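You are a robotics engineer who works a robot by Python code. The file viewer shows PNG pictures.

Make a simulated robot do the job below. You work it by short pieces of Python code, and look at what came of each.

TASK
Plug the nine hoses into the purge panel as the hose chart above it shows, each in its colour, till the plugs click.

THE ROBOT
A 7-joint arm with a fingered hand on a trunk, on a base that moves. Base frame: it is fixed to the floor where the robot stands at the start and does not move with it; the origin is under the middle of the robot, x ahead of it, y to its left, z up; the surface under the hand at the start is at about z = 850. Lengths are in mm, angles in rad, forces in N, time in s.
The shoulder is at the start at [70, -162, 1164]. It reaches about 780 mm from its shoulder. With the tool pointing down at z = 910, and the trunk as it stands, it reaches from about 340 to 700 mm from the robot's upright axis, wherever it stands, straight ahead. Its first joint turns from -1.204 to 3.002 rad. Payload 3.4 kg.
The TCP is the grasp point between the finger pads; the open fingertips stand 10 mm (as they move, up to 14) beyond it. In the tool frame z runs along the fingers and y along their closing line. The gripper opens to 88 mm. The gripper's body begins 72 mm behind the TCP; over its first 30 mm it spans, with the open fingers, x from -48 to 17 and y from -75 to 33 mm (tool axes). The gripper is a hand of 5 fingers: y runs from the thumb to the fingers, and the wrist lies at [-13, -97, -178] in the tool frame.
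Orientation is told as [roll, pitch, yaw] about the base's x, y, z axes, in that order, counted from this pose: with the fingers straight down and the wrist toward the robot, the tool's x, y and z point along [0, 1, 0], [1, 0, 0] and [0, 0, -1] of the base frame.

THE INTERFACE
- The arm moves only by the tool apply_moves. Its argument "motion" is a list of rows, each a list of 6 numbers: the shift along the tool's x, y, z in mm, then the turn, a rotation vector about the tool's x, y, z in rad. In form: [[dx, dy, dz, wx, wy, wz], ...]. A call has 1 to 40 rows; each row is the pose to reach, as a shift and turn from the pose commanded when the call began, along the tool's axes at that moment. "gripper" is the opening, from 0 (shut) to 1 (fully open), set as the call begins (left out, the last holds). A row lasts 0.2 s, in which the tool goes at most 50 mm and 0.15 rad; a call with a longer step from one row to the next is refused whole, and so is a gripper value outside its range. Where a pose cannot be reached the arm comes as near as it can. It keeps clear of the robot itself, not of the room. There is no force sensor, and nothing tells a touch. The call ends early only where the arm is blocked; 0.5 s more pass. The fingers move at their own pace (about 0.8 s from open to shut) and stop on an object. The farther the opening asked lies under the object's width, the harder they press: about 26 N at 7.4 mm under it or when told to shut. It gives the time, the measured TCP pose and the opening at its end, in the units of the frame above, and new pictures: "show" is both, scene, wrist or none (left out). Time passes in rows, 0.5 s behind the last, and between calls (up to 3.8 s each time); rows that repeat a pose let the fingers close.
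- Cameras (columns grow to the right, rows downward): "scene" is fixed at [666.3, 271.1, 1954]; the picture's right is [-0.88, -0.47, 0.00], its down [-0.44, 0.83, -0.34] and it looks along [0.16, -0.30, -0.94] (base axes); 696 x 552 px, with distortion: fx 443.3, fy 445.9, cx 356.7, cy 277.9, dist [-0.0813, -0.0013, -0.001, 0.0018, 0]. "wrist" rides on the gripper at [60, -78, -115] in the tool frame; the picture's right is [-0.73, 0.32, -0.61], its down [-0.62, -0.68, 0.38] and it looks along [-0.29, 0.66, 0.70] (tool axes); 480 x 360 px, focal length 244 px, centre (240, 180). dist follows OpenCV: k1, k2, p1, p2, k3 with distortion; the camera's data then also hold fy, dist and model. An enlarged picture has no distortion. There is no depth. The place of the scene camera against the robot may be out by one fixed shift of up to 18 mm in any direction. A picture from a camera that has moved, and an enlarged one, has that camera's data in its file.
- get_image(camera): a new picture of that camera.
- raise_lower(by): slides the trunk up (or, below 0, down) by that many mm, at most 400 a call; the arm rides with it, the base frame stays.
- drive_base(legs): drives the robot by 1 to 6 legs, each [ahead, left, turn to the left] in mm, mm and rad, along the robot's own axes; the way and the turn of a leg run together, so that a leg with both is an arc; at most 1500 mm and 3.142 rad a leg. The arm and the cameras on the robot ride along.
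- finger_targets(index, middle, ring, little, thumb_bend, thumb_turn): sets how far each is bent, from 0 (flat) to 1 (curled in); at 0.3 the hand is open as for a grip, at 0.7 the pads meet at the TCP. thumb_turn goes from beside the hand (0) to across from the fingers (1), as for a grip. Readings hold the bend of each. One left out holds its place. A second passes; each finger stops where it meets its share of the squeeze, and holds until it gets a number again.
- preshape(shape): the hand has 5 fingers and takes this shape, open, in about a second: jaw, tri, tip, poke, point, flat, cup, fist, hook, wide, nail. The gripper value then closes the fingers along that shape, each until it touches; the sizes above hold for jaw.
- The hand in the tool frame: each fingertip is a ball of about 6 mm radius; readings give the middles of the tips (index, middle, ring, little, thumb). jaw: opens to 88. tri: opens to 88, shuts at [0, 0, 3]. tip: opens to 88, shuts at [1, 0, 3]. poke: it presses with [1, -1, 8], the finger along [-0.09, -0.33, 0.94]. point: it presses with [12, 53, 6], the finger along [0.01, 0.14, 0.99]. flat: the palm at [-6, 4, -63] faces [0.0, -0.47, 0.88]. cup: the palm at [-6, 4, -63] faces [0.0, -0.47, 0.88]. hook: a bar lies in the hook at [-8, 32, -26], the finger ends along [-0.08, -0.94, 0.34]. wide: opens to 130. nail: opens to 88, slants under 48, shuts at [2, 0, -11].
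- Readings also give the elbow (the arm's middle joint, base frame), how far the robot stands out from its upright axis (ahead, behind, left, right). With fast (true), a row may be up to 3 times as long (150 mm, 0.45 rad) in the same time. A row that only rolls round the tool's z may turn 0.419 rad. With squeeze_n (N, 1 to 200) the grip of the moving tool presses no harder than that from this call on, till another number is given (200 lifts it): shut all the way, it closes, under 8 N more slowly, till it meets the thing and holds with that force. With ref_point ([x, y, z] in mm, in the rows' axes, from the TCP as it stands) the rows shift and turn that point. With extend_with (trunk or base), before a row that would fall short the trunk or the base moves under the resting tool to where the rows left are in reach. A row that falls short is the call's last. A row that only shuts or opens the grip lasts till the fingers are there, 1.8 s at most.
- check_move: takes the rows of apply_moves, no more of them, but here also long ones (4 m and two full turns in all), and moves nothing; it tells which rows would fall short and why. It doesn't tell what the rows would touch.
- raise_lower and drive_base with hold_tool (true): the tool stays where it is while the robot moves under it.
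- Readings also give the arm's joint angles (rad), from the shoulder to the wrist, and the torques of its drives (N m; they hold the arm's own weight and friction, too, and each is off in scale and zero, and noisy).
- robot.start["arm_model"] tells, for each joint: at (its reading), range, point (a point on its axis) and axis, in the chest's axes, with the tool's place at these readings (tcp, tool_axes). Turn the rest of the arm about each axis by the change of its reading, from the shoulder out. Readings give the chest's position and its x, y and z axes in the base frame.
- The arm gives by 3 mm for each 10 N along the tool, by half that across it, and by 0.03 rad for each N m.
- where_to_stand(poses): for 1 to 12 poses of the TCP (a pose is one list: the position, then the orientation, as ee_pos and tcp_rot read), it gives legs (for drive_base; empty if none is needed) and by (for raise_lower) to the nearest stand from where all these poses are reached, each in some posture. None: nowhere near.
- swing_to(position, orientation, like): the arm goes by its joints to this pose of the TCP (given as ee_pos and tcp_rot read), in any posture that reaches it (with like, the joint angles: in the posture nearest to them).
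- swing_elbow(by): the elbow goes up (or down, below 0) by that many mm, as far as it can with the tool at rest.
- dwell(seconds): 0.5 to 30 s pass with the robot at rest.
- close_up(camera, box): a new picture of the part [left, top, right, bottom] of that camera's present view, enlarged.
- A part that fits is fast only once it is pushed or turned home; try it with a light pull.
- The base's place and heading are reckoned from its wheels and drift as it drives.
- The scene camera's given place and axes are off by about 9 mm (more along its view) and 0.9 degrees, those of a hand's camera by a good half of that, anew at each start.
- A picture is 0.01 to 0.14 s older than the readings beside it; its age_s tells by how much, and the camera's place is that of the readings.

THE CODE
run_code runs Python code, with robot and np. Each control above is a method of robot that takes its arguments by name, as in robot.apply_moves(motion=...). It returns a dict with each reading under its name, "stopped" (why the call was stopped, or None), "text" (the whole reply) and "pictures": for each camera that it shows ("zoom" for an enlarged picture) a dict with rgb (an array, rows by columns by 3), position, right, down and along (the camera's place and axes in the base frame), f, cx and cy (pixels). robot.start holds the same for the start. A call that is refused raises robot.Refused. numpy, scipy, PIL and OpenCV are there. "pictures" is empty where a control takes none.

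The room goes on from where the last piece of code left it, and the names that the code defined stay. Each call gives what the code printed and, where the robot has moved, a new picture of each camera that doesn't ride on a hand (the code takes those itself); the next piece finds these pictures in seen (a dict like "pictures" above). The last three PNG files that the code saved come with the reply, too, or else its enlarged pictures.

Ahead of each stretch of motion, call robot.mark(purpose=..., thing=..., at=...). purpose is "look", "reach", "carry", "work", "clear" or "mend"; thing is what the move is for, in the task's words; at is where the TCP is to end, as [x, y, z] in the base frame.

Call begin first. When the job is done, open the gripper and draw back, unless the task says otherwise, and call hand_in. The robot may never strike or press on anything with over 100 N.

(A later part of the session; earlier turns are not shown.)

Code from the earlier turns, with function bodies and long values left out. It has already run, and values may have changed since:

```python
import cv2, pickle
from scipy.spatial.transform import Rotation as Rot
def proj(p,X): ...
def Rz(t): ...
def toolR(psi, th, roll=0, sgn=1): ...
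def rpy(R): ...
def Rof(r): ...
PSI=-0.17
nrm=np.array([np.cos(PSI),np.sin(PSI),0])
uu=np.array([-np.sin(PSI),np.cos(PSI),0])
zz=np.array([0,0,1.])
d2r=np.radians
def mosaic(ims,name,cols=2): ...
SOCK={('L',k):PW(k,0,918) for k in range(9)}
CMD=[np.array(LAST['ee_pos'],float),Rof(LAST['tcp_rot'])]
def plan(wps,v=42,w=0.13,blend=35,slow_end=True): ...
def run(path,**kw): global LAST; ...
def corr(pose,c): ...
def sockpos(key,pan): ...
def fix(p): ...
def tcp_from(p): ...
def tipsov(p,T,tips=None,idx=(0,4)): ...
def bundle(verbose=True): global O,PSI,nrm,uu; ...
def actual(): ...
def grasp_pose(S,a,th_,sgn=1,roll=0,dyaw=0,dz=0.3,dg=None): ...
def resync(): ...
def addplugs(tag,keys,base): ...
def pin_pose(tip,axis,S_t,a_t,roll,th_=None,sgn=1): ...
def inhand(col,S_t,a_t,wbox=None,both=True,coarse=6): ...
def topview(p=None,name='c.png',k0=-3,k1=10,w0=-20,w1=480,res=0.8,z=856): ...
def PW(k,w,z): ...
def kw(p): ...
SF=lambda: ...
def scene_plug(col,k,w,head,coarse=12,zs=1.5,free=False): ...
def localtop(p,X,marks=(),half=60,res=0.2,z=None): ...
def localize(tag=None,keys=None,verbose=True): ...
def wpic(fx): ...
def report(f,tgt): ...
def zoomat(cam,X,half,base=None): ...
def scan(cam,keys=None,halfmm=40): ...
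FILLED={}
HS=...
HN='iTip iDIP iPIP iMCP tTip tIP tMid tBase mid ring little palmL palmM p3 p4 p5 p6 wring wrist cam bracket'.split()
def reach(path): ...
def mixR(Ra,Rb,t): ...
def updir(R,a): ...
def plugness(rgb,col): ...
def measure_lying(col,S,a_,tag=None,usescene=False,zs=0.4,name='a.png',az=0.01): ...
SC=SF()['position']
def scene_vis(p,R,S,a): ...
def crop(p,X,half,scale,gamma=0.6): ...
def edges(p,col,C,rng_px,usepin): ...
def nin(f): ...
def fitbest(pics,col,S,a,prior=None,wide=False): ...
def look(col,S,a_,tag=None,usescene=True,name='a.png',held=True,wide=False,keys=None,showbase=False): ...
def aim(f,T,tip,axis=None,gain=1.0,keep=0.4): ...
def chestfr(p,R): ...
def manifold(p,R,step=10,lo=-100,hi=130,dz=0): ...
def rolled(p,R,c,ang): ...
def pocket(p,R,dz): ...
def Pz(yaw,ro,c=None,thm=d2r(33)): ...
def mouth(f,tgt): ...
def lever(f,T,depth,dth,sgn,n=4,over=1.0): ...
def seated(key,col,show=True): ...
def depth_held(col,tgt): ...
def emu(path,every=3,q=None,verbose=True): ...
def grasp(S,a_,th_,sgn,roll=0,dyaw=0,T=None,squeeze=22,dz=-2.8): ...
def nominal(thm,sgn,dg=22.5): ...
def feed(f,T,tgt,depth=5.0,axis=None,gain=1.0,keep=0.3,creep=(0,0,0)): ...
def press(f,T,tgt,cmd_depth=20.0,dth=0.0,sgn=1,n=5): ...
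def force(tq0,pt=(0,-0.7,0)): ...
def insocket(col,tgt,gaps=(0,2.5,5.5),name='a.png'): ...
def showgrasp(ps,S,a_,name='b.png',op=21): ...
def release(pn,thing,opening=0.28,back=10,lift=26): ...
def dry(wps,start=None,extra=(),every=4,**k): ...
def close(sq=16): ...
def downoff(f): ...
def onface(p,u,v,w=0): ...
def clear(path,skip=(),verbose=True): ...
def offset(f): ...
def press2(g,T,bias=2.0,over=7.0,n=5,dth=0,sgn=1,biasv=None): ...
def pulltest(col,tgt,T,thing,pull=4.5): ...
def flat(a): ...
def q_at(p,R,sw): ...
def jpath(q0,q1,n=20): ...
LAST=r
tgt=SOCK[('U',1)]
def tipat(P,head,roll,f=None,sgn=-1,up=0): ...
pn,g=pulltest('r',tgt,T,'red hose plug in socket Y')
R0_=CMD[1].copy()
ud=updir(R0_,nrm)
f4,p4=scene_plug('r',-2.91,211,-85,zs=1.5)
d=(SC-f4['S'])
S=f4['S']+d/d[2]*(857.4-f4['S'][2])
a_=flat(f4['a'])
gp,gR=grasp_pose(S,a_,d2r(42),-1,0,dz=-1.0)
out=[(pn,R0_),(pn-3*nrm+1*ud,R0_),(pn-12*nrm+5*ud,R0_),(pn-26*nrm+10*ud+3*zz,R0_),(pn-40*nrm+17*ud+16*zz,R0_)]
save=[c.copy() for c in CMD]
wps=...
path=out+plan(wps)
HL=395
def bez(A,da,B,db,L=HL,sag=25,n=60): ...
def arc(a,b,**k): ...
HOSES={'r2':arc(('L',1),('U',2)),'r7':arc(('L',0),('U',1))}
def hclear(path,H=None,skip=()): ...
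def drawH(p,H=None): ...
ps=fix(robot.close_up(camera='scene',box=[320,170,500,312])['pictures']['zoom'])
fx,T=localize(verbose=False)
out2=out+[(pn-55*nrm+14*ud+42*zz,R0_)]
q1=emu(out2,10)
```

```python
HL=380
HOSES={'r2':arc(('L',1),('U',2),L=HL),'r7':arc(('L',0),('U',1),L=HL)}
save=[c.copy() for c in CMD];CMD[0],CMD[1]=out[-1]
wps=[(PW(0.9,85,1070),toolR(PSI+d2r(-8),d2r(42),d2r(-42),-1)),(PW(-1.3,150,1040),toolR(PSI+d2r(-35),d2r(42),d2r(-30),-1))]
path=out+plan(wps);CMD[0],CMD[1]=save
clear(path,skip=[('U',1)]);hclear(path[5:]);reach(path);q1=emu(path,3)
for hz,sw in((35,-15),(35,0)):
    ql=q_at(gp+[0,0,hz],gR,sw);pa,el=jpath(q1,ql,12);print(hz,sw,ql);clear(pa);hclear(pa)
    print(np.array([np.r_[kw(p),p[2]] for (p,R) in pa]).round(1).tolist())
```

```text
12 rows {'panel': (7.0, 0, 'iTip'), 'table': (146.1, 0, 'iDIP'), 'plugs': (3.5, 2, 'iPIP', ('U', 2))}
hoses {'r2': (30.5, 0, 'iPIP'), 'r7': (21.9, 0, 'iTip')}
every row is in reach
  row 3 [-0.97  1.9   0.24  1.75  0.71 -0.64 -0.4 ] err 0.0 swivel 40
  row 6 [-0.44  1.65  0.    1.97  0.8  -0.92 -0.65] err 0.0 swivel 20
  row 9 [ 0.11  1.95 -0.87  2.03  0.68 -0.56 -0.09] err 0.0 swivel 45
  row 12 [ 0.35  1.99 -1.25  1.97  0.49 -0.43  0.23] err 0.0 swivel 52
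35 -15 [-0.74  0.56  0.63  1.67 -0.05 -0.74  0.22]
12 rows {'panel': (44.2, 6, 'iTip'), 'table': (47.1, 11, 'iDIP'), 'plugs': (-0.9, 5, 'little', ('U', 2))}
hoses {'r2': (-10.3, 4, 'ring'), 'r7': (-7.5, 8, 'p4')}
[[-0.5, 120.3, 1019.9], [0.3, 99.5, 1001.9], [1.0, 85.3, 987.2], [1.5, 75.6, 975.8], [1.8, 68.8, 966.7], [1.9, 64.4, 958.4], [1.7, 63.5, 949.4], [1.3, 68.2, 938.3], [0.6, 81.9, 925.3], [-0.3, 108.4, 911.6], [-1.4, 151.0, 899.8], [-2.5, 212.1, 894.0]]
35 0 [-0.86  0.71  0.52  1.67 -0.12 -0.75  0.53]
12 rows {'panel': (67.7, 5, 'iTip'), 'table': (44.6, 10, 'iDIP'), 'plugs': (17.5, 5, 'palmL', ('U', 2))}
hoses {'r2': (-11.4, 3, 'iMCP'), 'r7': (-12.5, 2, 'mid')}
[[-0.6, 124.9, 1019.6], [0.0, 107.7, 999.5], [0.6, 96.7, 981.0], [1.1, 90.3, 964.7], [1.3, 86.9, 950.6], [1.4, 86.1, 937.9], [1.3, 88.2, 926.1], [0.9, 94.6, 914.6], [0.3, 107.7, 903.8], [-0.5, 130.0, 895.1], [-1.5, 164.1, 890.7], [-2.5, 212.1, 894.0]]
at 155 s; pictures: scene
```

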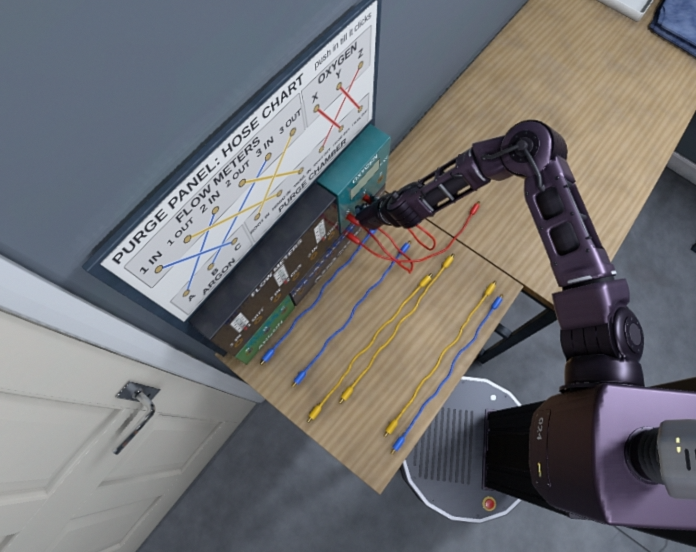

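```python
def TR(head,th_,ro,sgn=-1): return toolR(PSI+d2r(head),d2r(th_),d2r(ro),sgn)
def planfrom(pre,wps,**k):
    save=[c.copy() for c in CMD]
    if len(pre):CMD[0],CMD[1]=pre[-1]
    try: p=list(pre)+plan(wps,**k)
    finally: CMD[0],CMD[1]=save
    return p
outb=out[:4]+[(pn-38*nrm+14*ud+14*zz,R0_)]
V={'a':[(PW(0.6,75,1052),TR(0,42,-42)),(PW(-1.3,100,1020),TR(-10,42,-35)),(PW(-2.6,170,960),TR(-55,42,-10)),(gp+[0,0,22],gR)],
   'b':[(PW(0.6,75,1052),TR(0,42,-30)),(PW(-1.3,110,1010),TR(-10,42,-10)),(PW(-2.6,170,940),TR(-50,42,0)),(gp+[0,0,22],gR)],
   'c':[(PW(0.6,85,1052),TR(0,50,-42)),(PW(-1.3,140,1010),TR(-5,55,-35)),(PW(-2.6,200,940),TR(-50,48,-15)),(gp+[0,0,22],gR)],
   'd':[(PW(0.6,80,1052),TR(-5,42,-55)),(PW(-1.3,130,1010),TR(-20,42,-60)),(PW(-2.6,190,950),TR(-65,42,-30)),(gp+[0,0,22],gR)]}
for n_,w_ in V.items():
    path=planfrom(outb,w_);print(n_);clear(path,skip=[('U',1)]);hclear(path[5:]);emu(path,3)
```

```text
a
22 rows {'panel': (7.0, 0, 'iTip'), 'table': (34.1, 21, 'iDIP'), 'plugs': (3.5, 2, 'iPIP', ('U', 2))}
hoses {'r2': (29.2, 0, 'iPIP'), 'r7': (8.9, 0, 'iTip')}
  row 3 [-0.97  1.9   0.24  1.75  0.71 -0.64 -0.4 ] err 0.0 swivel 40
  row 6 [-0.31  1.7  -0.21  1.92  0.81 -0.78 -0.68] err 0.0 swivel 26
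  row 9 [ 0.04  1.92 -0.96  1.78  0.75 -0.19 -0.42] err 0.0 swivel 53
  row 12 [ 0.78  1.87 -1.66  1.72  0.46 -0.19 -0.06] err 0.0 swivel 46
  row 15 [ 1.41  1.96 -2.19  1.69  0.21 -0.28  0.32] err 0.0 swivel 37
  row 18 [ 1.86  2.13 -2.51  1.68  0.06 -0.46  0.51] err 0.0 swivel 25
  row 21 [ 2.37  2.52 -2.56  1.64 -0.06 -0.69  0.27] err 0.0 swivel -10
  row 22 [ 2.4   2.55 -2.56  1.63 -0.1  -0.71  0.31] err 0.0 swivel -13
b
23 rows {'panel': (7.0, 0, 'iTip'), 'table': (34.1, 22, 'iDIP'), 'plugs': (3.5, 2, 'iPIP', ('U', 2))}
hoses {'r2': (20.9, 0, 'iPIP'), 'r7': (11.7, 0, 'iTip')}
  row 3 [-0.97  1.9   0.24  1.75  0.71 -0.64 -0.4 ] err 0.0 swivel 40
  row 6 [-0.51  1.65  0.03  1.91  0.79 -0.8  -0.67] err 0.0 swivel 22
  row 9 [ 0.01  1.94 -0.92  1.79  0.9   0.04 -0.49] err 0.0 swivel 53
  row 12 [ 0.16  1.85 -1.37  1.52  1.12  0.54 -0.51] err 0.0 swivel 69
  row 15 [ 0.26  1.78 -1.62  1.55  1.7   0.64 -0.8 ] err 0.0 swivel 76
  row 18 [ 0.25  1.69 -1.71  1.57  2.19  0.77 -0.95] err 0.0 swivel 82
  row 21 [ 0.27  1.58 -1.68  1.63  2.73  0.91 -1.19] err 0.0 swivel 78
  row 23 [-0.36  1.53 -1.01  1.62  2.86  0.96 -1.25] err 2.4 swivel 73
c
24 rows {'panel': (7.0, 0, 'iTip'), 'table': (34.1, 23, 'iDIP'), 'plugs': (3.5, 2, 'iPIP', ('U', 2))}
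hoses {'r2': (26.3, 0, 'iPIP'), 'r7': (9.6, 0, 'iTip')}
  row 3 [-0.97  1.9   0.24  1.75  0.71 -0.64 -0.4 ] err 0.0 swivel 40
  row 6 [-0.22  1.69 -0.31  1.96  0.71 -0.77 -0.63] err 0.0 swivel 26
  row 9 [ 0.56  1.9  -1.45  1.93 -0.11 -0.24  0.07] err 0.0 swivel 48
  row 12 [ 1.26  1.99 -2.12  1.82 -0.39 -0.17  0.32] err 0.0 swivel 42
  row 15 [ 1.51  2.04 -2.35  1.78 -0.33 -0.29  0.49] err 0.0 swivel 39
  row 18 [ 1.7   2.09 -2.52  1.71 -0.26 -0.4   0.66] err 0.0 swivel 36
  row 21 [ 2.21  2.42 -2.56  1.68  0.   -0.59  0.22] err 0.0 swivel 2
  row 24 [ 2.4   2.55 -2.57  1.63 -0.11 -0.71  0.32] err 0.0 swivel -12
d
24 rows {'panel': (7.0, 0, 'iTip'), 'table': (34.1, 23, 'iDIP'), 'plugs': (3.5, 2, 'iPIP', ('U', 2))}
hoses {'r2': (23.3, 0, 'iPIP'), 'r7': (7.9, 0, 'iTip')}
  row 3 [-0.97  1.9   0.24  1.75  0.71 -0.64 -0.4 ] err 0.0 swivel 40
  row 6 [-0.67  1.77  0.1   1.93  0.76 -0.86 -0.55] err 0.0 swivel 30
  row 9 [-0.27  1.82 -0.5   1.93  0.73 -0.87 -0.43] err 0.0 swivel 43
  row 12 [-0.2   1.82 -0.76  1.84  0.63 -0.76 -0.1 ] err 0.0 swivel 53
  row 15 [-0.1   1.81 -0.97  1.78  0.53 -0.66  0.34] err 0.0 swivel 58
  row 18 [ 0.02  1.78 -1.19  1.7   0.35 -0.56  0.83] err 0.0 swivel 64
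  row 21 [ 0.11  1.66 -1.4   1.68 -0.08 -0.75  1.53] err 0.0 swivel 70
  row 24 [ 0.08  1.53 -1.46  1.63 -0.23 -0.97  1.89] err 0.0 swivel 74
at 155 s; pictures: none, as the robot has not moved
```

```python
out2=out[:4]+[(pn-40*nrm+16*ud+16*zz,R0_),(pn-48*nrm+12*ud+45*zz,R0_)]
clear(out2,skip=[('U',1)]);hclear(out2[4:])
if reach(out2):
    robot.mark(purpose='clear',thing='red hose plug in socket Y',at=out2[-1][0].round().tolist())
    run(out2,gripper=0.26)
    q1=np.array(LAST['joint angles'])
    for P_,R_ in((gp+[0,0,60],gR),(gp+[0,0,120],gR),(PW(-2.4,190,1020),TR(-70,42,-10))):
      for sw in(-15,5):
        ql=q_at(P_,R_,sw);pa,el=jpath(q1,ql,10);print(sw,ql);clear(pa);hclear(pa)
        print(np.array([np.r_[kw(p),p[2]] for (p,R) in pa]).round(1).tolist())
    mosaic([seated(('U',1),'r'),seated(('U',2),'r')],'a.png')
```

```text
6 rows {'panel': (7.0, 0, 'iTip'), 'table': (146.1, 0, 'iDIP'), 'plugs': (3.5, 2, 'iPIP', ('U', 2))}
hoses {'r2': (13.6, 0, 'iPIP'), 'r7': (19.0, 0, 'iTip')}
every row is in reach
t 157.0 pos [847.9, -187.2, 1066.2] err [-0.78  0.15 -0.7 ] [0.002, 0.002, -0.003] gap 21.4 q [-0.44, 1.76, -0.05, 1.99, 0.78, -0.87, -0.56] chest z 1319.9 stopped None
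-15 [-0.77  0.57  0.69  1.74  0.02 -0.79  0.16]
10 rows {'panel': (44.6, 2, 'iTip'), 'table': (72.1, 9, 'iDIP'), 'plugs': (-3.2, 3, 'iTip', ('U', 1))}
hoses {'r2': (18.0, 2, 'iPIP'), 'r7': (-7.2, 4, 'iPIP')}
[[1.3, 63.8, 1052.5], [1.2, 61.0, 1039.9], [1.0, 60.4, 1027.6], [0.7, 63.0, 1014.9], [0.3, 70.0, 1001.2], [-0.2, 82.6, 986.2], [-0.7, 102.1, 970.0], [-1.3, 129.7, 952.9], [-1.9, 166.1, 935.6], [-2.5, 212.1, 919.0]]
5 [-0.96  0.77  0.56  1.74 -0.07 -0.8   0.56]
10 rows {'panel': (55.2, 1, 'iTip'), 'table': (72.1, 9, 'iDIP'), 'plugs': (7.3, 2, 'iTip', ('U', 1))}
hoses {'r2': (15.1, 1, 'iPIP'), 'r7': (-5.2, 3, 'mid')}
[[1.2, 67.7, 1047.5], [1.0, 69.2, 1029.5], [0.8, 72.8, 1012.2], [0.6, 79.2, 995.4], [0.2, 89.0, 979.1], [-0.3, 102.9, 963.6], [-0.8, 121.5, 949.2], [-1.3, 145.6, 936.6], [-1.9, 175.7, 926.2], [-2.5, 212.1, 919.0]]
-15 [-0.89  0.62  0.83  1.92  0.16 -0.93  0.13]
10 rows {'panel': (56.4, 1, 'iTip'), 'table': (132.1, 9, 'iDIP'), 'plugs': (7.4, 3, 'iTip', ('U', 1))}
hoses {'r2': (16.7, 2, 'iPIP'), 'r7': (-5.1, 4, 'iDIP')}
[[1.3, 68.6, 1052.4], [1.3, 69.8, 1041.0], [1.2, 72.0, 1031.1], [0.9, 76.3, 1022.1], [0.6, 83.6, 1013.5], [0.1, 95.3, 1005.0], [-0.5, 112.9, 996.7], [-1.1, 137.5, 989.1], [-1.8, 170.3, 982.8], [-2.5, 212.1, 979.0]]
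5 [-1.14  0.81  0.76  1.92  0.09 -0.89  0.51]
10 rows {'panel': (60.9, 0, 'iTip'), 'table': (121.0, 7, 'iDIP'), 'plugs': (21.8, 2, 'iTip', ('U', 1))}
hoses {'r2': (7.2, 2, 'iPIP'), 'r7': (-0.5, 4, 'iPIP')}
[[1.3, 72.7, 1046.7], [1.2, 78.4, 1029.4], [1.1, 85.1, 1014.1], [0.8, 93.4, 1000.7], [0.5, 103.7, 989.2], [0.0, 116.8, 980.0], [-0.5, 133.5, 973.6], [-1.1, 154.6, 970.6], [-1.8, 180.6, 972.1], [-2.5, 212.1, 979.0]]
-15 [-0.97  0.74  0.97  1.93  0.53 -0.97 -0.29]
10 rows {'panel': (58.4, 0, 'iTip'), 'table': (165.5, 7, 'iDIP'), 'plugs': (15.3, 4, 'iTip', ('U', 1))}
hoses {'r2': (20.0, 2, 'iDIP'), 'r7': (0.4, 4, 'iTip')}
[[1.4, 69.7, 1054.7], [1.4, 71.5, 1045.8], [1.3, 73.9, 1038.7], [1.0, 77.7, 1032.9], [0.7, 83.8, 1028.0], [0.2, 93.4, 1023.7], [-0.3, 107.6, 1020.2], [-1.0, 127.8, 1017.9], [-1.7, 155.0, 1017.5], [-2.4, 190.1, 1020.0]]
5 [-1.29  0.89  0.98  1.93  0.49 -0.82  0.06]
10 rows {'panel': (62.8, 0, 'iTip'), 'table': (140.6, 6, 'iDIP'), 'plugs': (28.0, 1, 'iTip', ('U', 2))}
hoses {'r2': (6.5, 2, 'iPIP'), 'r7': (-5.3, 5, 'iPIP')}
[[1.3, 74.0, 1047.7], [1.3, 80.4, 1032.0], [1.2, 87.3, 1019.0], [1.0, 94.9, 1008.4], [0.7, 103.6, 1000.5], [0.2, 114.3, 995.5], [-0.3, 127.7, 994.0], [-1.0, 144.4, 996.9], [-1.7, 165.1, 1005.2], [-2.4, 190.0, 1020.1]]
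('U', 1) r shoulder gap -1.05 yaw -0.0 ['57/85']
('U', 2) r shoulder gap -1.15 yaw -0.4 ['62/89']
at 157 s; pictures: scene, a.png
```

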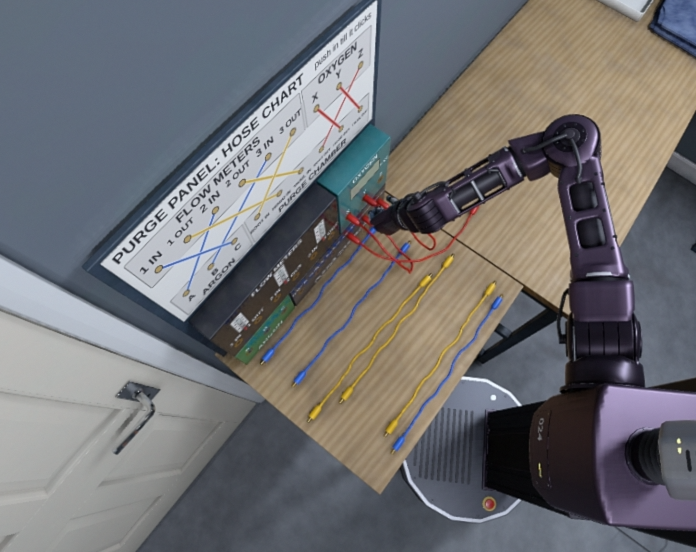

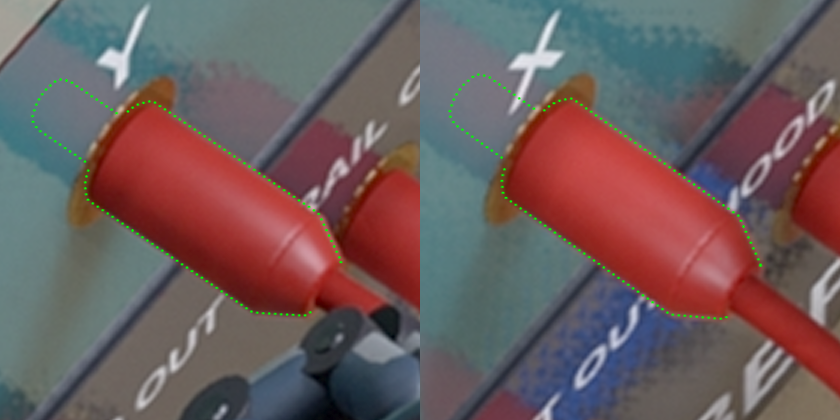

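```python
for P_,R_ in((gp+[0,0,70],gR),(gp+[0,0,110],gR)):
  for sw in(-30,-45,-60):
    ql=q_at(P_,R_,sw);pa,el=jpath(q1,ql,14);print(sw,ql);clear(pa);hclear(pa)
    print(np.array([np.r_[kw(p),p[2]] for (p,R) in pa[1::2]]).round(1).tolist())
tgt=SOCK[('U',0)]
fm=nominal(d2r(36),-1,21)
for ro in(-30,-40,-46):
    P=tipat(tgt+12*nrm,0,ro,fm);clear([P]);hclear([P]);manifold(*P,step=15,lo=-60,hi=30)
```

```text
-30 [-0.64  0.44  0.83  1.78  0.1  -0.83 -0.15]
14 rows {'panel': (33.3, 5, 'iTip'), 'table': (82.1, 13, 'iDIP'), 'plugs': (0.3, 5, 'iTip', ('U', 1))}
hoses {'r2': (27.3, 2, 'iDIP'), 'r7': (6.1, 5, 'iTip')}
[[1.3, 58.1, 1054.8], [1.2, 51.4, 1045.8], [0.7, 51.5, 1034.8], [0.0, 63.2, 1018.2], [-0.8, 91.4, 994.4], [-1.7, 140.1, 963.8], [-2.5, 212.1, 929.0]]
-45 [-0.48  0.32  0.95  1.78  0.14 -0.86 -0.44]
14 rows {'panel': (17.1, 5, 'iTip'), 'table': (82.1, 13, 'iDIP'), 'plugs': (28.1, 5, 'iTip', ('U', 1))}
hoses {'r2': (35.7, 0, 'iDIP'), 'r7': (34.2, 5, 'iTip')}
[[1.4, 51.8, 1064.5], [1.2, 39.3, 1065.8], [0.7, 35.4, 1062.6], [-0.0, 45.8, 1049.0], [-0.9, 76.3, 1021.5], [-1.8, 131.0, 980.2], [-2.5, 212.1, 928.9]]
-60 [-0.31  0.22  1.09  1.78  0.18 -0.89 -0.72]
14 rows {'panel': (0.5, 5, 'iTip'), 'table': (82.1, 13, 'iDIP'), 'plugs': (36.8, 0, 'iTip', ('U', 2))}
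hoses {'r2': (40.3, 0, 'iDIP'), 'r7': (47.4, 0, 'iTip')}
[[1.5, 44.6, 1076.7], [1.3, 26.2, 1090.9], [0.7, 19.0, 1097.4], [-0.2, 29.5, 1086.9], [-1.1, 63.3, 1054.2], [-2.0, 124.0, 999.4], [-2.5, 212.1, 928.9]]
-30 [-0.71  0.49  0.88  1.89  0.17 -0.94 -0.13]
14 rows {'panel': (43.7, 4, 'iTip'), 'table': (122.1, 13, 'iDIP'), 'plugs': (3.6, 5, 'iTip', ('U', 1))}
hoses {'r2': (25.7, 2, 'iDIP'), 'r7': (8.8, 5, 'iTip')}
[[1.4, 63.0, 1054.3], [1.2, 59.9, 1046.3], [0.9, 62.0, 1038.2], [0.2, 73.6, 1027.0], [-0.6, 99.7, 1011.2], [-1.6, 144.8, 991.0], [-2.5, 212.1, 969.0]]
-45 [-0.54  0.37  0.98  1.89  0.2  -0.98 -0.4 ]
14 rows {'panel': (27.8, 5, 'iTip'), 'table': (122.1, 13, 'iDIP'), 'plugs': (30.4, 5, 'iTip', ('U', 1))}
hoses {'r2': (35.1, 0, 'iDIP'), 'r7': (35.4, 5, 'iTip')}
[[1.4, 56.7, 1063.9], [1.3, 47.8, 1065.8], [0.9, 45.7, 1065.4], [0.2, 56.0, 1057.2], [-0.7, 84.4, 1038.1], [-1.7, 135.5, 1007.7], [-2.5, 212.1, 968.9]]
-60 [-0.36  0.27  1.1   1.89  0.21 -1.02 -0.67]
14 rows {'panel': (11.0, 5, 'iTip'), 'table': (122.1, 13, 'iDIP'), 'plugs': (36.4, 0, 'iTip', ('U', 2))}
hoses {'r2': (39.7, 0, 'iDIP'), 'r7': (47.3, 0, 'iTip')}
[[1.5, 49.4, 1075.8], [1.4, 34.6, 1090.0], [0.8, 29.2, 1099.0], [0.0, 39.4, 1094.2], [-0.9, 71.1, 1070.4], [-1.9, 128.2, 1027.1], [-2.5, 212.1, 968.9]]
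1 rows {'panel': (9.0, 0, 'little'), 'table': (156.0, 0, 'iDIP'), 'plugs': (9.0, 0, 'iPIP', ('U', 1))}
hoses {'r2': (72.2, 0, 'iMCP'), 'r7': (14.0, 0, 'iPIP')}
  -52 [ 0.09  0.83  0.52  1.44  0.86 -1.42 -1.85] -0.01 elbow z 1126
  -37 [-0.02  0.97  0.4   1.44  1.02 -1.27 -1.74] 0.14 elbow z 1155
  -22 [-0.13  1.12  0.28  1.44  1.17 -1.11 -1.65] 0.31 elbow z 1191
   -7 [-0.22  1.28  0.16  1.44  1.32 -0.93 -1.58] 0.48 elbow z 1231
    8 [-0.29  1.43  0.02  1.44  1.48 -0.75 -1.54] 0.66 elbow z 1272
   23 [ 2.25  1.55 -2.73  1.44  1.66 -0.57 -1.54] -0.16 elbow z 1312
   23 [-0.89  1.6   0.41  1.44  1.66 -0.57 -1.54] 0.26 elbow z 1312
1 rows {'panel': (9.0, 0, 'little'), 'table': (151.0, 0, 'iDIP'), 'plugs': (6.0, 0, 'iPIP', ('U', 1))}
hoses {'r2': (62.4, 0, 'palmL'), 'r7': (10.9, 0, 'iPIP')}
  -50 [ 0.1   0.82  0.44  1.5   0.68 -1.44 -1.81] -0.03 elbow z 1122
  -35 [ 0.01  0.97  0.31  1.5   0.84 -1.31 -1.67] 0.10 elbow z 1154
  -20 [-0.07  1.13  0.17  1.5   0.97 -1.16 -1.54] 0.26 elbow z 1192
   -5 [-0.11  1.3   0.    1.5   1.1  -0.99 -1.43] 0.42 elbow z 1235
   10 [ 0.03  1.46 -0.34  1.5   1.22 -0.82 -1.33] 0.60 elbow z 1278
   25 [ 2.08  1.49 -2.59  1.5   1.33 -0.63 -1.25] -0.03 elbow z 1319
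1 rows {'panel': (9.0, 0, 'little'), 'table': (148.1, 0, 'iDIP'), 'plugs': (5.7, 0, 'iPIP', ('U', 1))}
hoses {'r2': (53.9, 0, 'palmL'), 'r7': (7.3, 0, 'iMCP')}
  -49 [ 0.11  0.81  0.38  1.53  0.58 -1.46 -1.79] -0.04 elbow z 1120
  -34 [ 0.03  0.97  0.24  1.53  0.73 -1.34 -1.63] 0.08 elbow z 1153
  -19 [-0.02  1.14  0.09  1.53  0.86 -1.2  -1.49] 0.21 elbow z 1192
   -4 [-0.01  1.3  -0.12  1.53  0.98 -1.04 -1.36] 0.37 elbow z 1235
   11 [ 0.32  1.46 -0.66  1.53  1.09 -0.88 -1.24] 0.54 elbow z 1279
   26 [ 1.99  1.46 -2.51  1.53  1.18 -0.7  -1.12] 0.05 elbow z 1321
at 157 s; pictures: none, as the robot has not moved
```

```python
P_=gp+[0,0,100]
ql=q_at(P_,gR,-41);pa,el=jpath(q1,ql,14);print(ql);clear(pa);hclear(pa)
def swing(P_,R_,ql):
    global LAST
    r=robot.swing_to(position=list(map(float,P_)),orientation=rpy(R_).tolist(),like=list(map(float,ql)));LAST=r
    CMD[0],CMD[1]=np.array(P_,float),R_.copy()
    print('t',r['clock'],'err',np.array(r['ee_pos'])-P_,np.round(Rot.from_matrix(Rof(r['tcp_rot'])@R_.T).as_rotvec(),3).tolist(),'q',r['joint angles'],'stopped',r['stopped']);return r
robot.mark(purpose='reach',thing='free plug of the red hose from ROOT OUT',at=gp.round().tolist())
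r=swing(P_,gR,ql)
if not r['stopped']:
    path=plan([(gp+[0,0,20],gR)],v=35)
    if reach(path):
        run(path,gripper=0.27)
        f,T,fx=measure_lying('r',S,a_,usescene=True,zs=1)
```

```text
[-0.54  0.37  0.96  1.86  0.18 -0.94 -0.39]
14 rows {'panel': (26.8, 5, 'iTip'), 'table': (112.1, 13, 'iDIP'), 'plugs': (26.7, 5, 'iTip', ('U', 1))}
hoses {'r2': (34.5, 1, 'iDIP'), 'r7': (31.7, 5, 'iTip')}
t 160.4 err [0.57 0.55 1.07] [0.006, -0.002, -0.0] q [-0.546, 0.374, 0.958, 1.868, 0.18, -0.948, -0.375] stopped None
every row is in reach
t 161.7 pos [663.5, -397.7, 879.0] err [ 0.17 -1.65  0.07] [0.006, -0.002, -0.0] gap 22.2 q [-0.45, 0.32, 0.88, 1.6, 0.07, -0.68, -0.38] chest z 1320.2 stopped None
sockets 0 d [ 0.09  0.09 -1.08 -0.31  0.1  -0.02] rms 0.00 T-CMD [ 1.52 -3.03 -0.75] [0.004, -0.003, 0.001]
lying S [ 659.92 -419.04  857.82] moved [-0.53  0.11  0.42] a [-0.081, -0.997, -0.003] ['164/199', '2/68'] [0.16 0.41 0.17 0.01 0.  ]
at 162 s; pictures: scene, a.png
```

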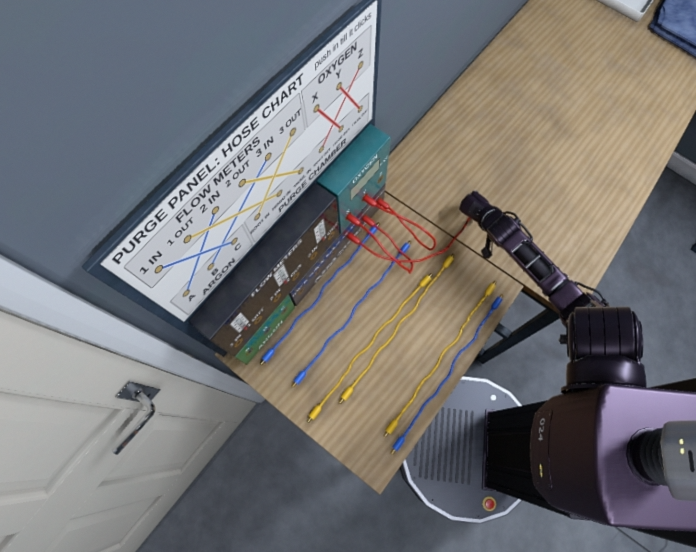

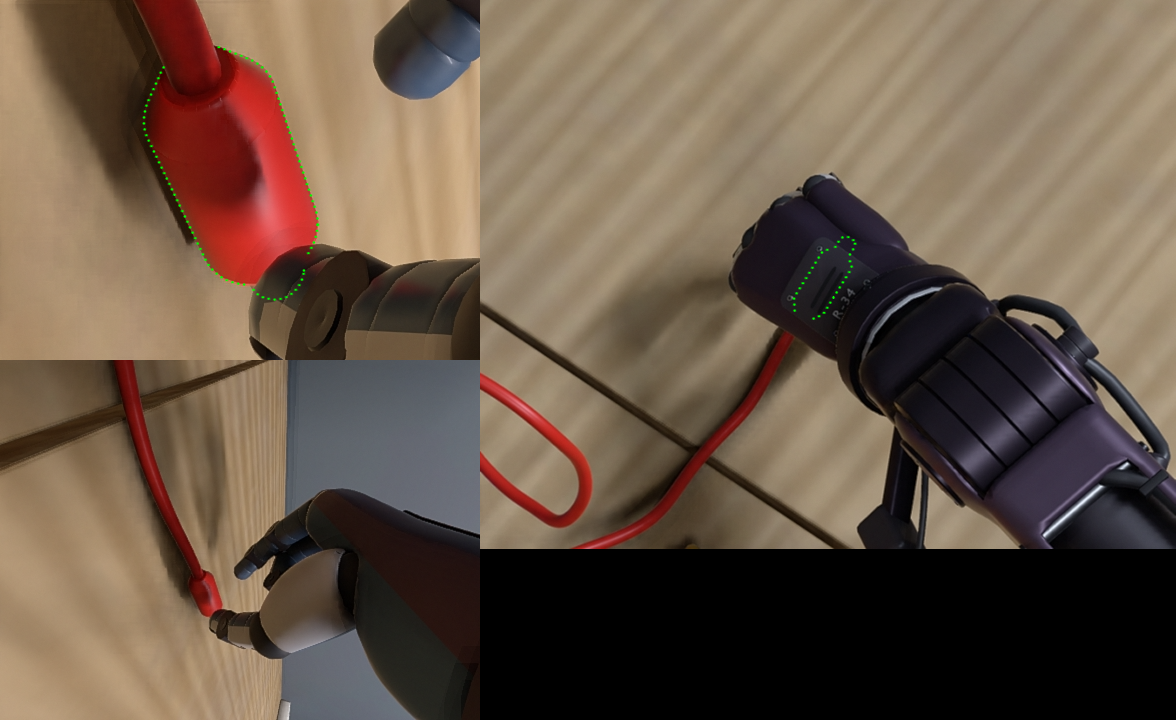

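```python
S=(f['S']+S)/2;a_=flat(f['a'])
gp,gR=grasp_pose(S,a_,d2r(42),-1,0,dz=-1.0,dg=22)
gp=gp-0.6*(T[0]-CMD[0])*[1,1,0]
path=plan([(gp,gR)],v=14)
if reach(path):
    run(path)
    close(16)
    f,T,fx=look('r',S,a_,usescene=False,showbase=True);print('offset',offset(f))
    fm=nominal(d2r(37),-1,21.5);ro=-34
    wps=[(CMD[0]+[0,0,35],CMD[1]),tipat(PW(-2.7,130,965),-45,-18,fm),tipat(PW(-1.0,58,1025),-5,ro,fm),tipat(tgt-14*nrm,0,ro,fm)]
    path,ok=dry(wps,extra=[tipat(tgt+12*nrm,0,ro,fm),tipat(tgt+22*nrm,0,ro,fm)],every=3);hclear(path)
```

```text
every row is in reach
t 163.3 pos [662.8, -393.0, 858.6] err [ 0.76  0.16 -0.54] [0.002, 0.005, 0.002] gap 22.2 q [-0.44, 0.3, 0.86, 1.54, 0.04, -0.63, -0.38] chest z 1320.2 stopped None
t 164.5 pos [661.9, -392.6, 860.2] err [-0.14  0.56  1.06] [0.001, 0.003, 0.001] gap 10.8 q [-0.44, 0.3, 0.86, 1.55, 0.04, -0.63, -0.38] chest z 1320.2 stopped None
[2.1, 11.2, 3.3] [-0.6, -11.0, 2.5]
sockets 0 d [ 0.17 -0.23 -0.74  0.12  0.2  -0.04] rms 0.00 T-CMD [ 0.21 -0.99  0.31] [0.002, 0.002, 0.002]
S [ 660.8  -418.28  859.26] ['104/212'] R 7.90 | tool a [-0.73  0.02  0.69] theta 43.5 dg 22.7 tips beyond axis 3.1 gap 10.8 sd [0.84 0.6  0.4  1.67 0.85]
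offset 3.248538921936596
16 rows {'panel': (36.5, 15, 'little'), 'table': (32.1, 0, 'iDIP'), 'plugs': (20.2, 15, 'iPIP', ('U', 1))}
every row is in reach
  row 3 [-0.6   0.47  0.83  1.69  0.3  -0.77 -0.48] err 0.0 swivel -32
  row 6 [-0.83  0.77  0.8   1.65  0.75 -0.75 -0.73] err 0.0 swivel -13
  row 9 [-0.95  0.97  0.82  1.65  1.05 -0.78 -1.06] err 0.0 swivel -4
  row 12 [-0.99  1.12  0.83  1.68  1.18 -0.86 -1.34] err 0.0 swivel -2
  row 15 [-0.97  1.4   0.65  1.62  1.3  -0.74 -1.37] err 0.0 swivel 10
  row 16 [-0.97  1.47  0.59  1.6   1.33 -0.68 -1.35] err 0.0 swivel 15
hoses {'r2': (69.3, 15, 'iMCP'), 'r7': (12.7, 15, 'iPIP')}
at 165 s; pictures: scene, a.png
```

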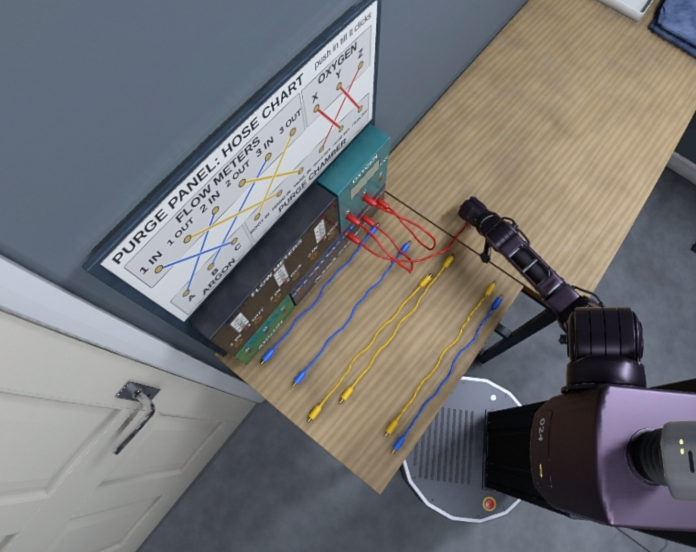

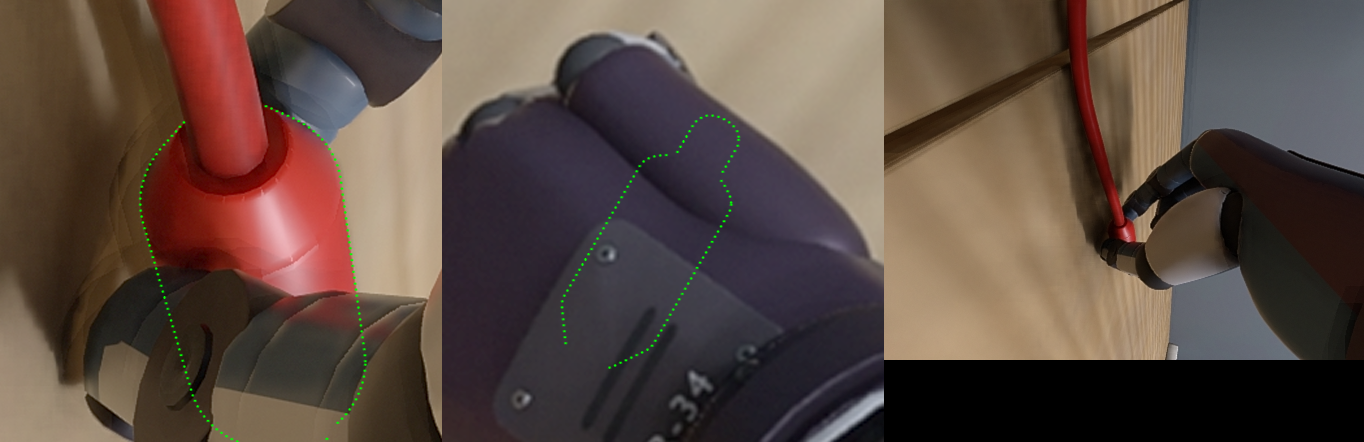

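```python
robot.mark(purpose='mend',thing='grip on the red hose plug',at=(CMD[0]+[0,0,1.2]).round().tolist())
p1=CMD[0]+[0,0,1.2]
run([(CMD[0],CMD[1]),(p1,CMD[1])],gripper=0.22)
f,T,fx=look('r',S,a_,usescene=False,showbase=True,held=False);print('offset',offset(f))
```

```text
t 166.2 pos [661.2, -393.7, 859.7] err [-0.84 -0.54 -0.64] [0.001, 0.003, 0.001] gap 18.7 q [-0.44, 0.3, 0.86, 1.55, 0.04, -0.62, -0.38] chest z 1320.2 stopped None
sockets 0 d [ 0.05 -0.27 -0.53  0.2   0.05 -0.01] rms 0.00 T-CMD [-0.66 -1.83 -0.99] [0.002, 0.002, 0.001]
S [ 657.52 -418.82  857.61] ['122/224'] R 7.90 | tool a [-0.75 -0.02  0.66] theta 41.6 dg 22.1 tips beyond axis 0.4 gap 18.7 sd [0.7  0.53 0.38 1.58 0.89]
offset 0.9903642639208373
at 166 s; pictures: scene, a.png
```

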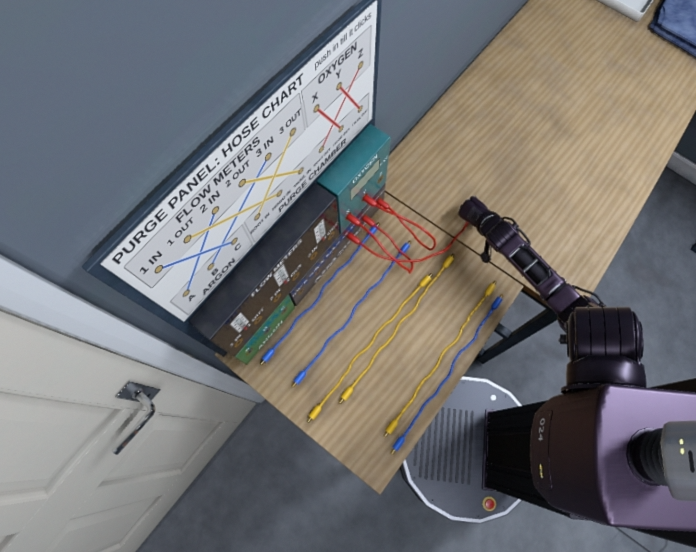

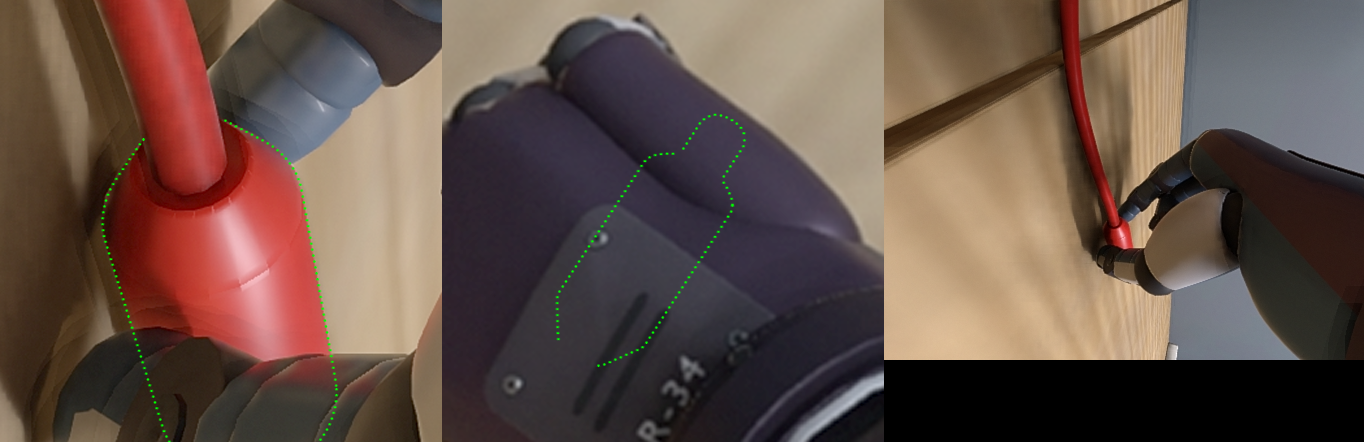

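```python
CMD[0]=CMD[0].copy()
p1=CMD[0]+[0,0,0.4]
r=run([(p1,CMD[1])]*2,gripper=0.0,squeeze_n=16);print(r['fingertips'][0],r['fingertips'][4])
f,T,fx=look('r',f['S'],f['a'],usescene=False,showbase=True);print('offset',offset(f))
```

```text
t 167.8 pos [661.3, -393.5, 860.0] err [-0.74 -0.34 -0.74] [0.001, 0.003, 0.001] gap 11.9 q [-0.44, 0.3, 0.86, 1.55, 0.04, -0.63, -0.38] chest z 1320.2 stopped None
[1.3, 12.8, 3.1] [0.0, -10.6, 2.2]
sockets 0 d [ 0.05 -0.27 -0.53  0.2   0.05 -0.01] rms 0.00 T-CMD [-0.56 -1.63 -1.09] [0.002, 0.002, 0.001]
S [ 660.02 -418.22  858.67] ['110/218'] R 7.90 | tool a [-0.74  0.01  0.68] theta 42.6 dg 22.2 tips beyond axis 1.7 gap 11.9 sd [0.79 0.57 0.39 1.59 0.85]
offset 2.1406053426417397
at 168 s; pictures: scene, a.png
```

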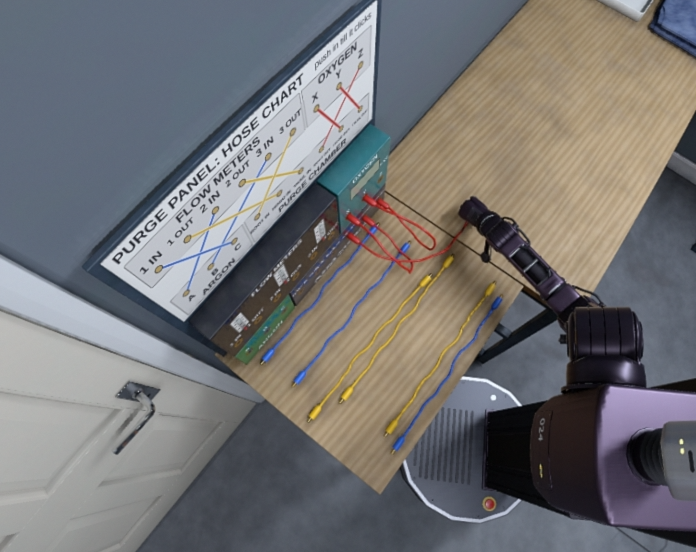

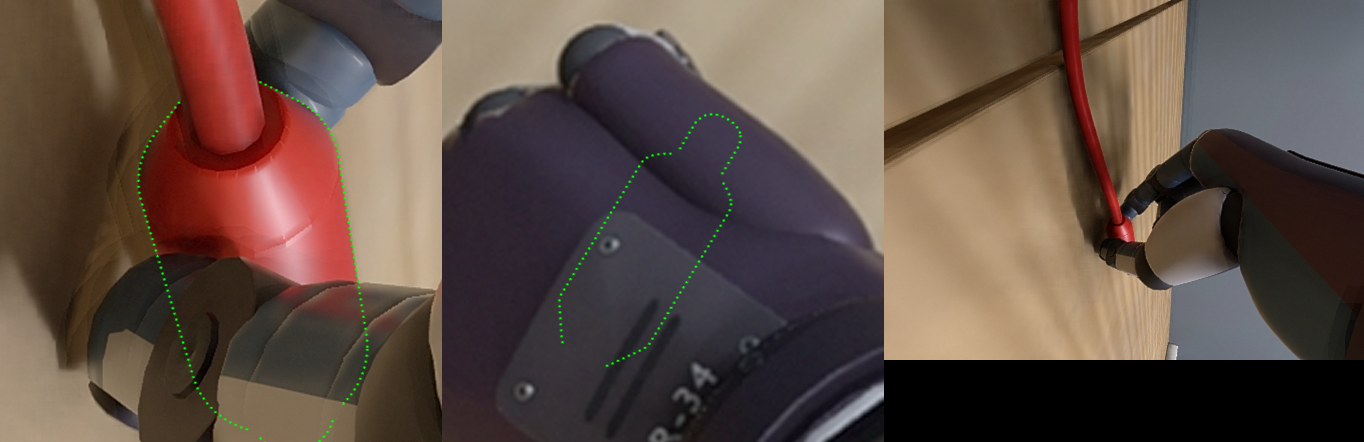

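```python
p1=CMD[0]+[0,0,1.5]
run([(CMD[0],CMD[1]),(p1,CMD[1])],gripper=0.22)
f,T,fx=look('r',f['S']-[0,0,1],f['a'],usescene=False,showbase=True,held=False);print('offset',offset(f))
if -1.2<offset(f)<0.4:
    close(16)
    f,T,fx=look('r',f['S'],f['a'],usescene=False,showbase=True);print('offset',offset(f))
```

```text
t 169.1 pos [662.6, -392.8, 861.9] err [ 0.56  0.36 -0.34] [0.001, 0.003, 0.001] gap 18.6 q [-0.44, 0.3, 0.86, 1.56, 0.04, -0.63, -0.38] chest z 1320.2 stopped None
sockets 0 d [ 0.12 -0.43 -0.13  0.47  0.15 -0.03] rms 0.00 T-CMD [ 0.   -0.41 -0.55] [0.002, 0.002, 0.002]
S [ 659.2  -417.44  857.78] ['123/220'] R 7.90 | tool a [-0.74 -0.    0.67] theta 42.2 dg 22.2 tips beyond axis -1.4 gap 18.6 sd [0.71 0.53 0.39 1.62 0.92]
offset -0.9471711892896341
t 170.6 pos [661.8, -394.8, 862.2] err [-0.24 -1.64 -0.04] [0.001, 0.002, 0.001] gap 10.4 q [-0.44, 0.3, 0.86, 1.56, 0.04, -0.63, -0.38] chest z 1320.2 stopped None
[2.0, 10.5, 3.6] [-0.9, -10.7, 2.0]
sockets 0 d [ 0.02  0.34 -0.12 -0.44  0.03 -0.01] rms 0.00 T-CMD [ 0.43 -1.36 -0.25] [-0.0, 0.002, 0.0]
S [ 660.58 -417.97  857.5 ] ['111/215'] R 7.90 | tool a [-0.74  0.03  0.67] theta 41.8 dg 22.0 tips beyond axis -2.1 gap 10.4 sd [0.71 0.53 0.44 1.57 1.01]
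offset -1.7404223813951196
at 171 s; pictures: scene, a.png
```

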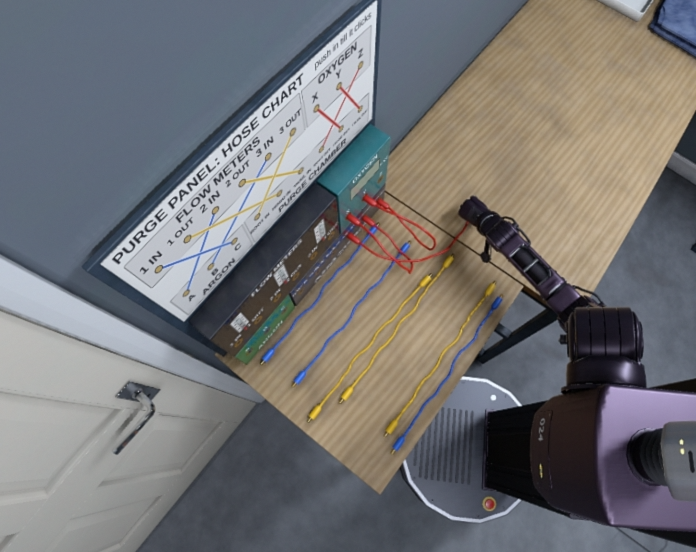

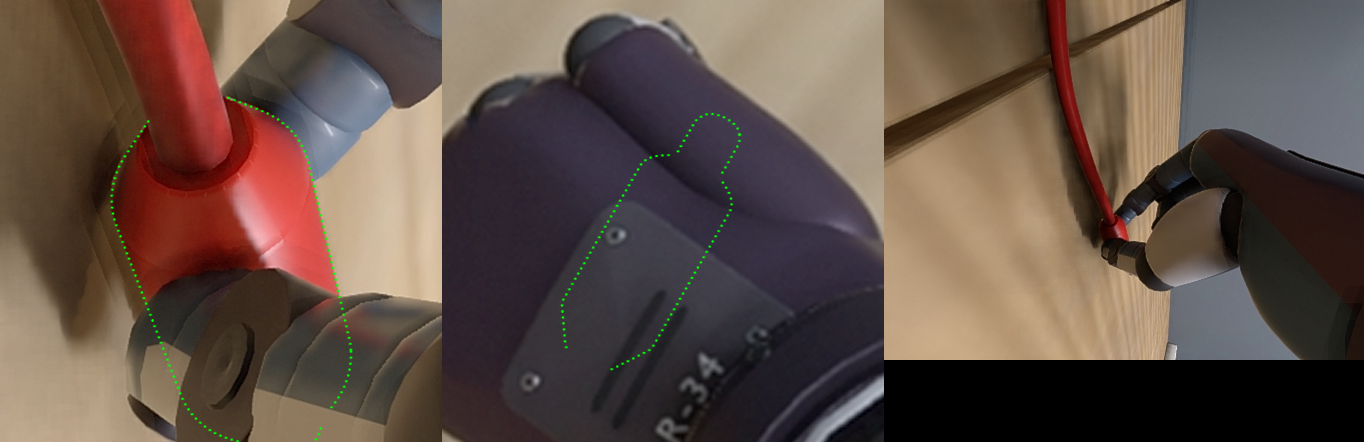

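```python
p1=CMD[0]+[0,0,-1.6]
run([(CMD[0],CMD[1]),(p1,CMD[1])],gripper=0.22)
f,T,fx=look('r',f['S'],f['a'],usescene=False,showbase=True,held=False);print('offset',offset(f))
if -0.4<offset(f)<0.7:
    close(16)
    f,T,fx=look('r',f['S'],f['a'],usescene=False,showbase=True);print('offset',offset(f))
```

```text
t 172.2 pos [661.7, -393.6, 860.9] err [-0.34 -0.44  0.26] [0.001, 0.003, 0.001] gap 19.0 q [-0.44, 0.3, 0.86, 1.55, 0.04, -0.63, -0.38] chest z 1320.2 stopped None
sockets 0 d [ 0.07  0.1  -0.22 -0.17  0.08 -0.02] rms 0.00 T-CMD [ 0.03 -0.61 -0.04] [0.002, 0.001, 0.002]
S [ 659.1  -417.54  857.74] ['123/217'] R 7.90 | tool a [-0.74  0.01  0.67] theta 41.9 dg 22.1 tips beyond axis -0.8 gap 19.0 sd [0.68 0.54 0.38 1.52 0.88]
offset -0.006022516417027285
t 173.5 pos [661.7, -393.6, 861.0] err [-0.34 -0.44  0.36] [0.001, 0.002, 0.001] gap 9.8 q [-0.44, 0.3, 0.86, 1.55, 0.04, -0.63, -0.38] chest z 1320.2 stopped None
[2.6, 9.8, 3.1] [0.1, -11.1, 2.2]
sockets 0 d [ 0.08  0.09 -0.23 -0.16  0.1  -0.02] rms 0.00 T-CMD [ 0.02 -0.63  0.03] [0.002, 0.001, 0.002]
S [ 660.94 -416.6   857.72] ['105/207'] R 7.90 | tool a [-0.73  0.07  0.68] theta 42.8 dg 22.1 tips beyond axis 0.3 gap 9.8 sd [0.85 0.57 0.48 1.82 1.09]
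offset 0.17238155026256644
at 174 s; pictures: scene, a.png
```

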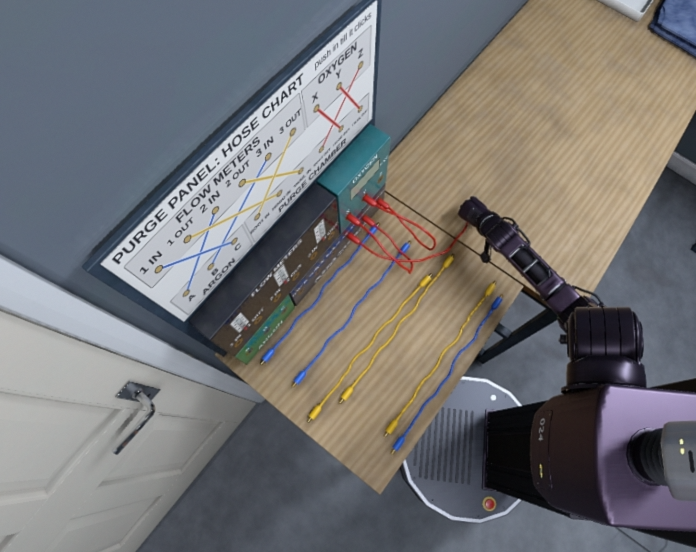

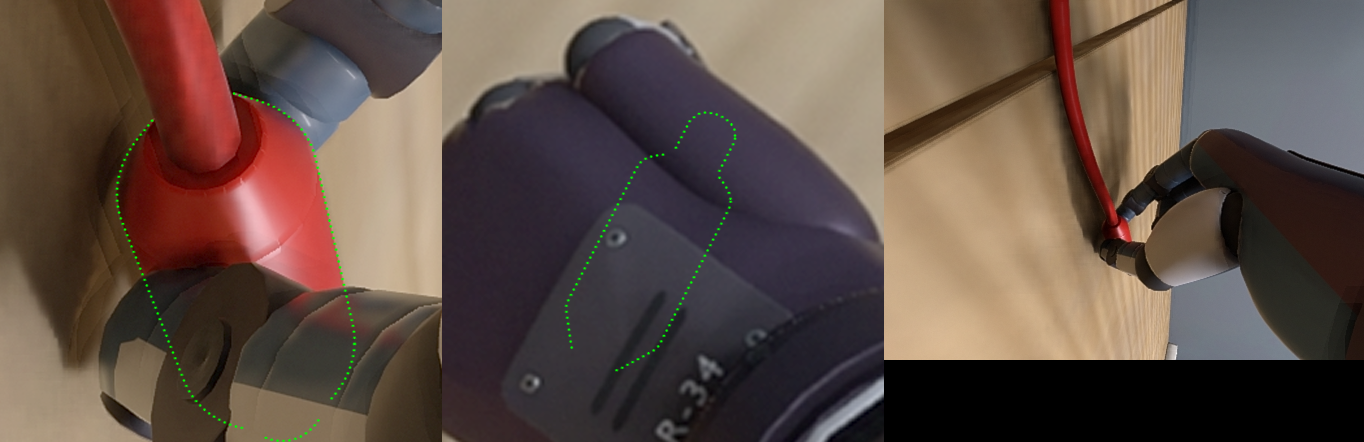

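```python
fm=nominal(d2r(37),-1,22);ro=-34
wps=[(CMD[0]+[0,0,30],CMD[1]),tipat(PW(-2.5,265,985),-90,-8,fm),tipat(PW(-2.0,190,1075),-60,-22,fm),tipat(PW(-0.6,70,1050),-12,ro,fm),tipat(tgt-14*nrm,0,ro,fm)]
path,ok=dry(wps,extra=[tipat(tgt+12*nrm,0,ro,fm),tipat(tgt+22*nrm,0,ro,fm)],every=3);hclear(path)
A=SOCK[('L',2)]-34*nrm
print([int(np.linalg.norm(p+R@(fm['St']-34*fm['at'])-A)) for p,R in path])
```

```text
18 rows {'panel': (37.0, 17, 'little'), 'table': (33.9, 0, 'iDIP'), 'plugs': (20.6, 17, 'iPIP', ('U', 1))}
every row is in reach
  row 3 [-0.56  0.31  0.95  1.98  0.16 -1.12 -0.35] err 0.0 swivel -44
  row 6 [-0.8   0.6   0.98  2.16  0.46 -1.37 -0.28] err 0.0 swivel -28
  row 9 [-0.94  0.85  1.09  2.12  0.77 -1.38 -0.49] err 0.0 swivel -19
  row 12 [-0.74  0.9   0.95  2.02  0.83 -1.36 -0.89] err 0.0 swivel -25
  row 15 [-0.54  0.97  0.77  1.87  0.93 -1.33 -1.29] err 0.0 swivel -27
  row 18 [-0.19  0.97  0.46  1.6   0.97 -1.26 -1.65] err 0.0 swivel -32
hoses {'r2': (69.3, 17, 'iMCP'), 'r7': (12.7, 17, 'iPIP')}
[332, 330, 333, 338, 335, 330, 327, 325, 318, 304, 289, 274, 259, 245, 230, 205, 180, 167]
at 174 s; pictures: scene
```

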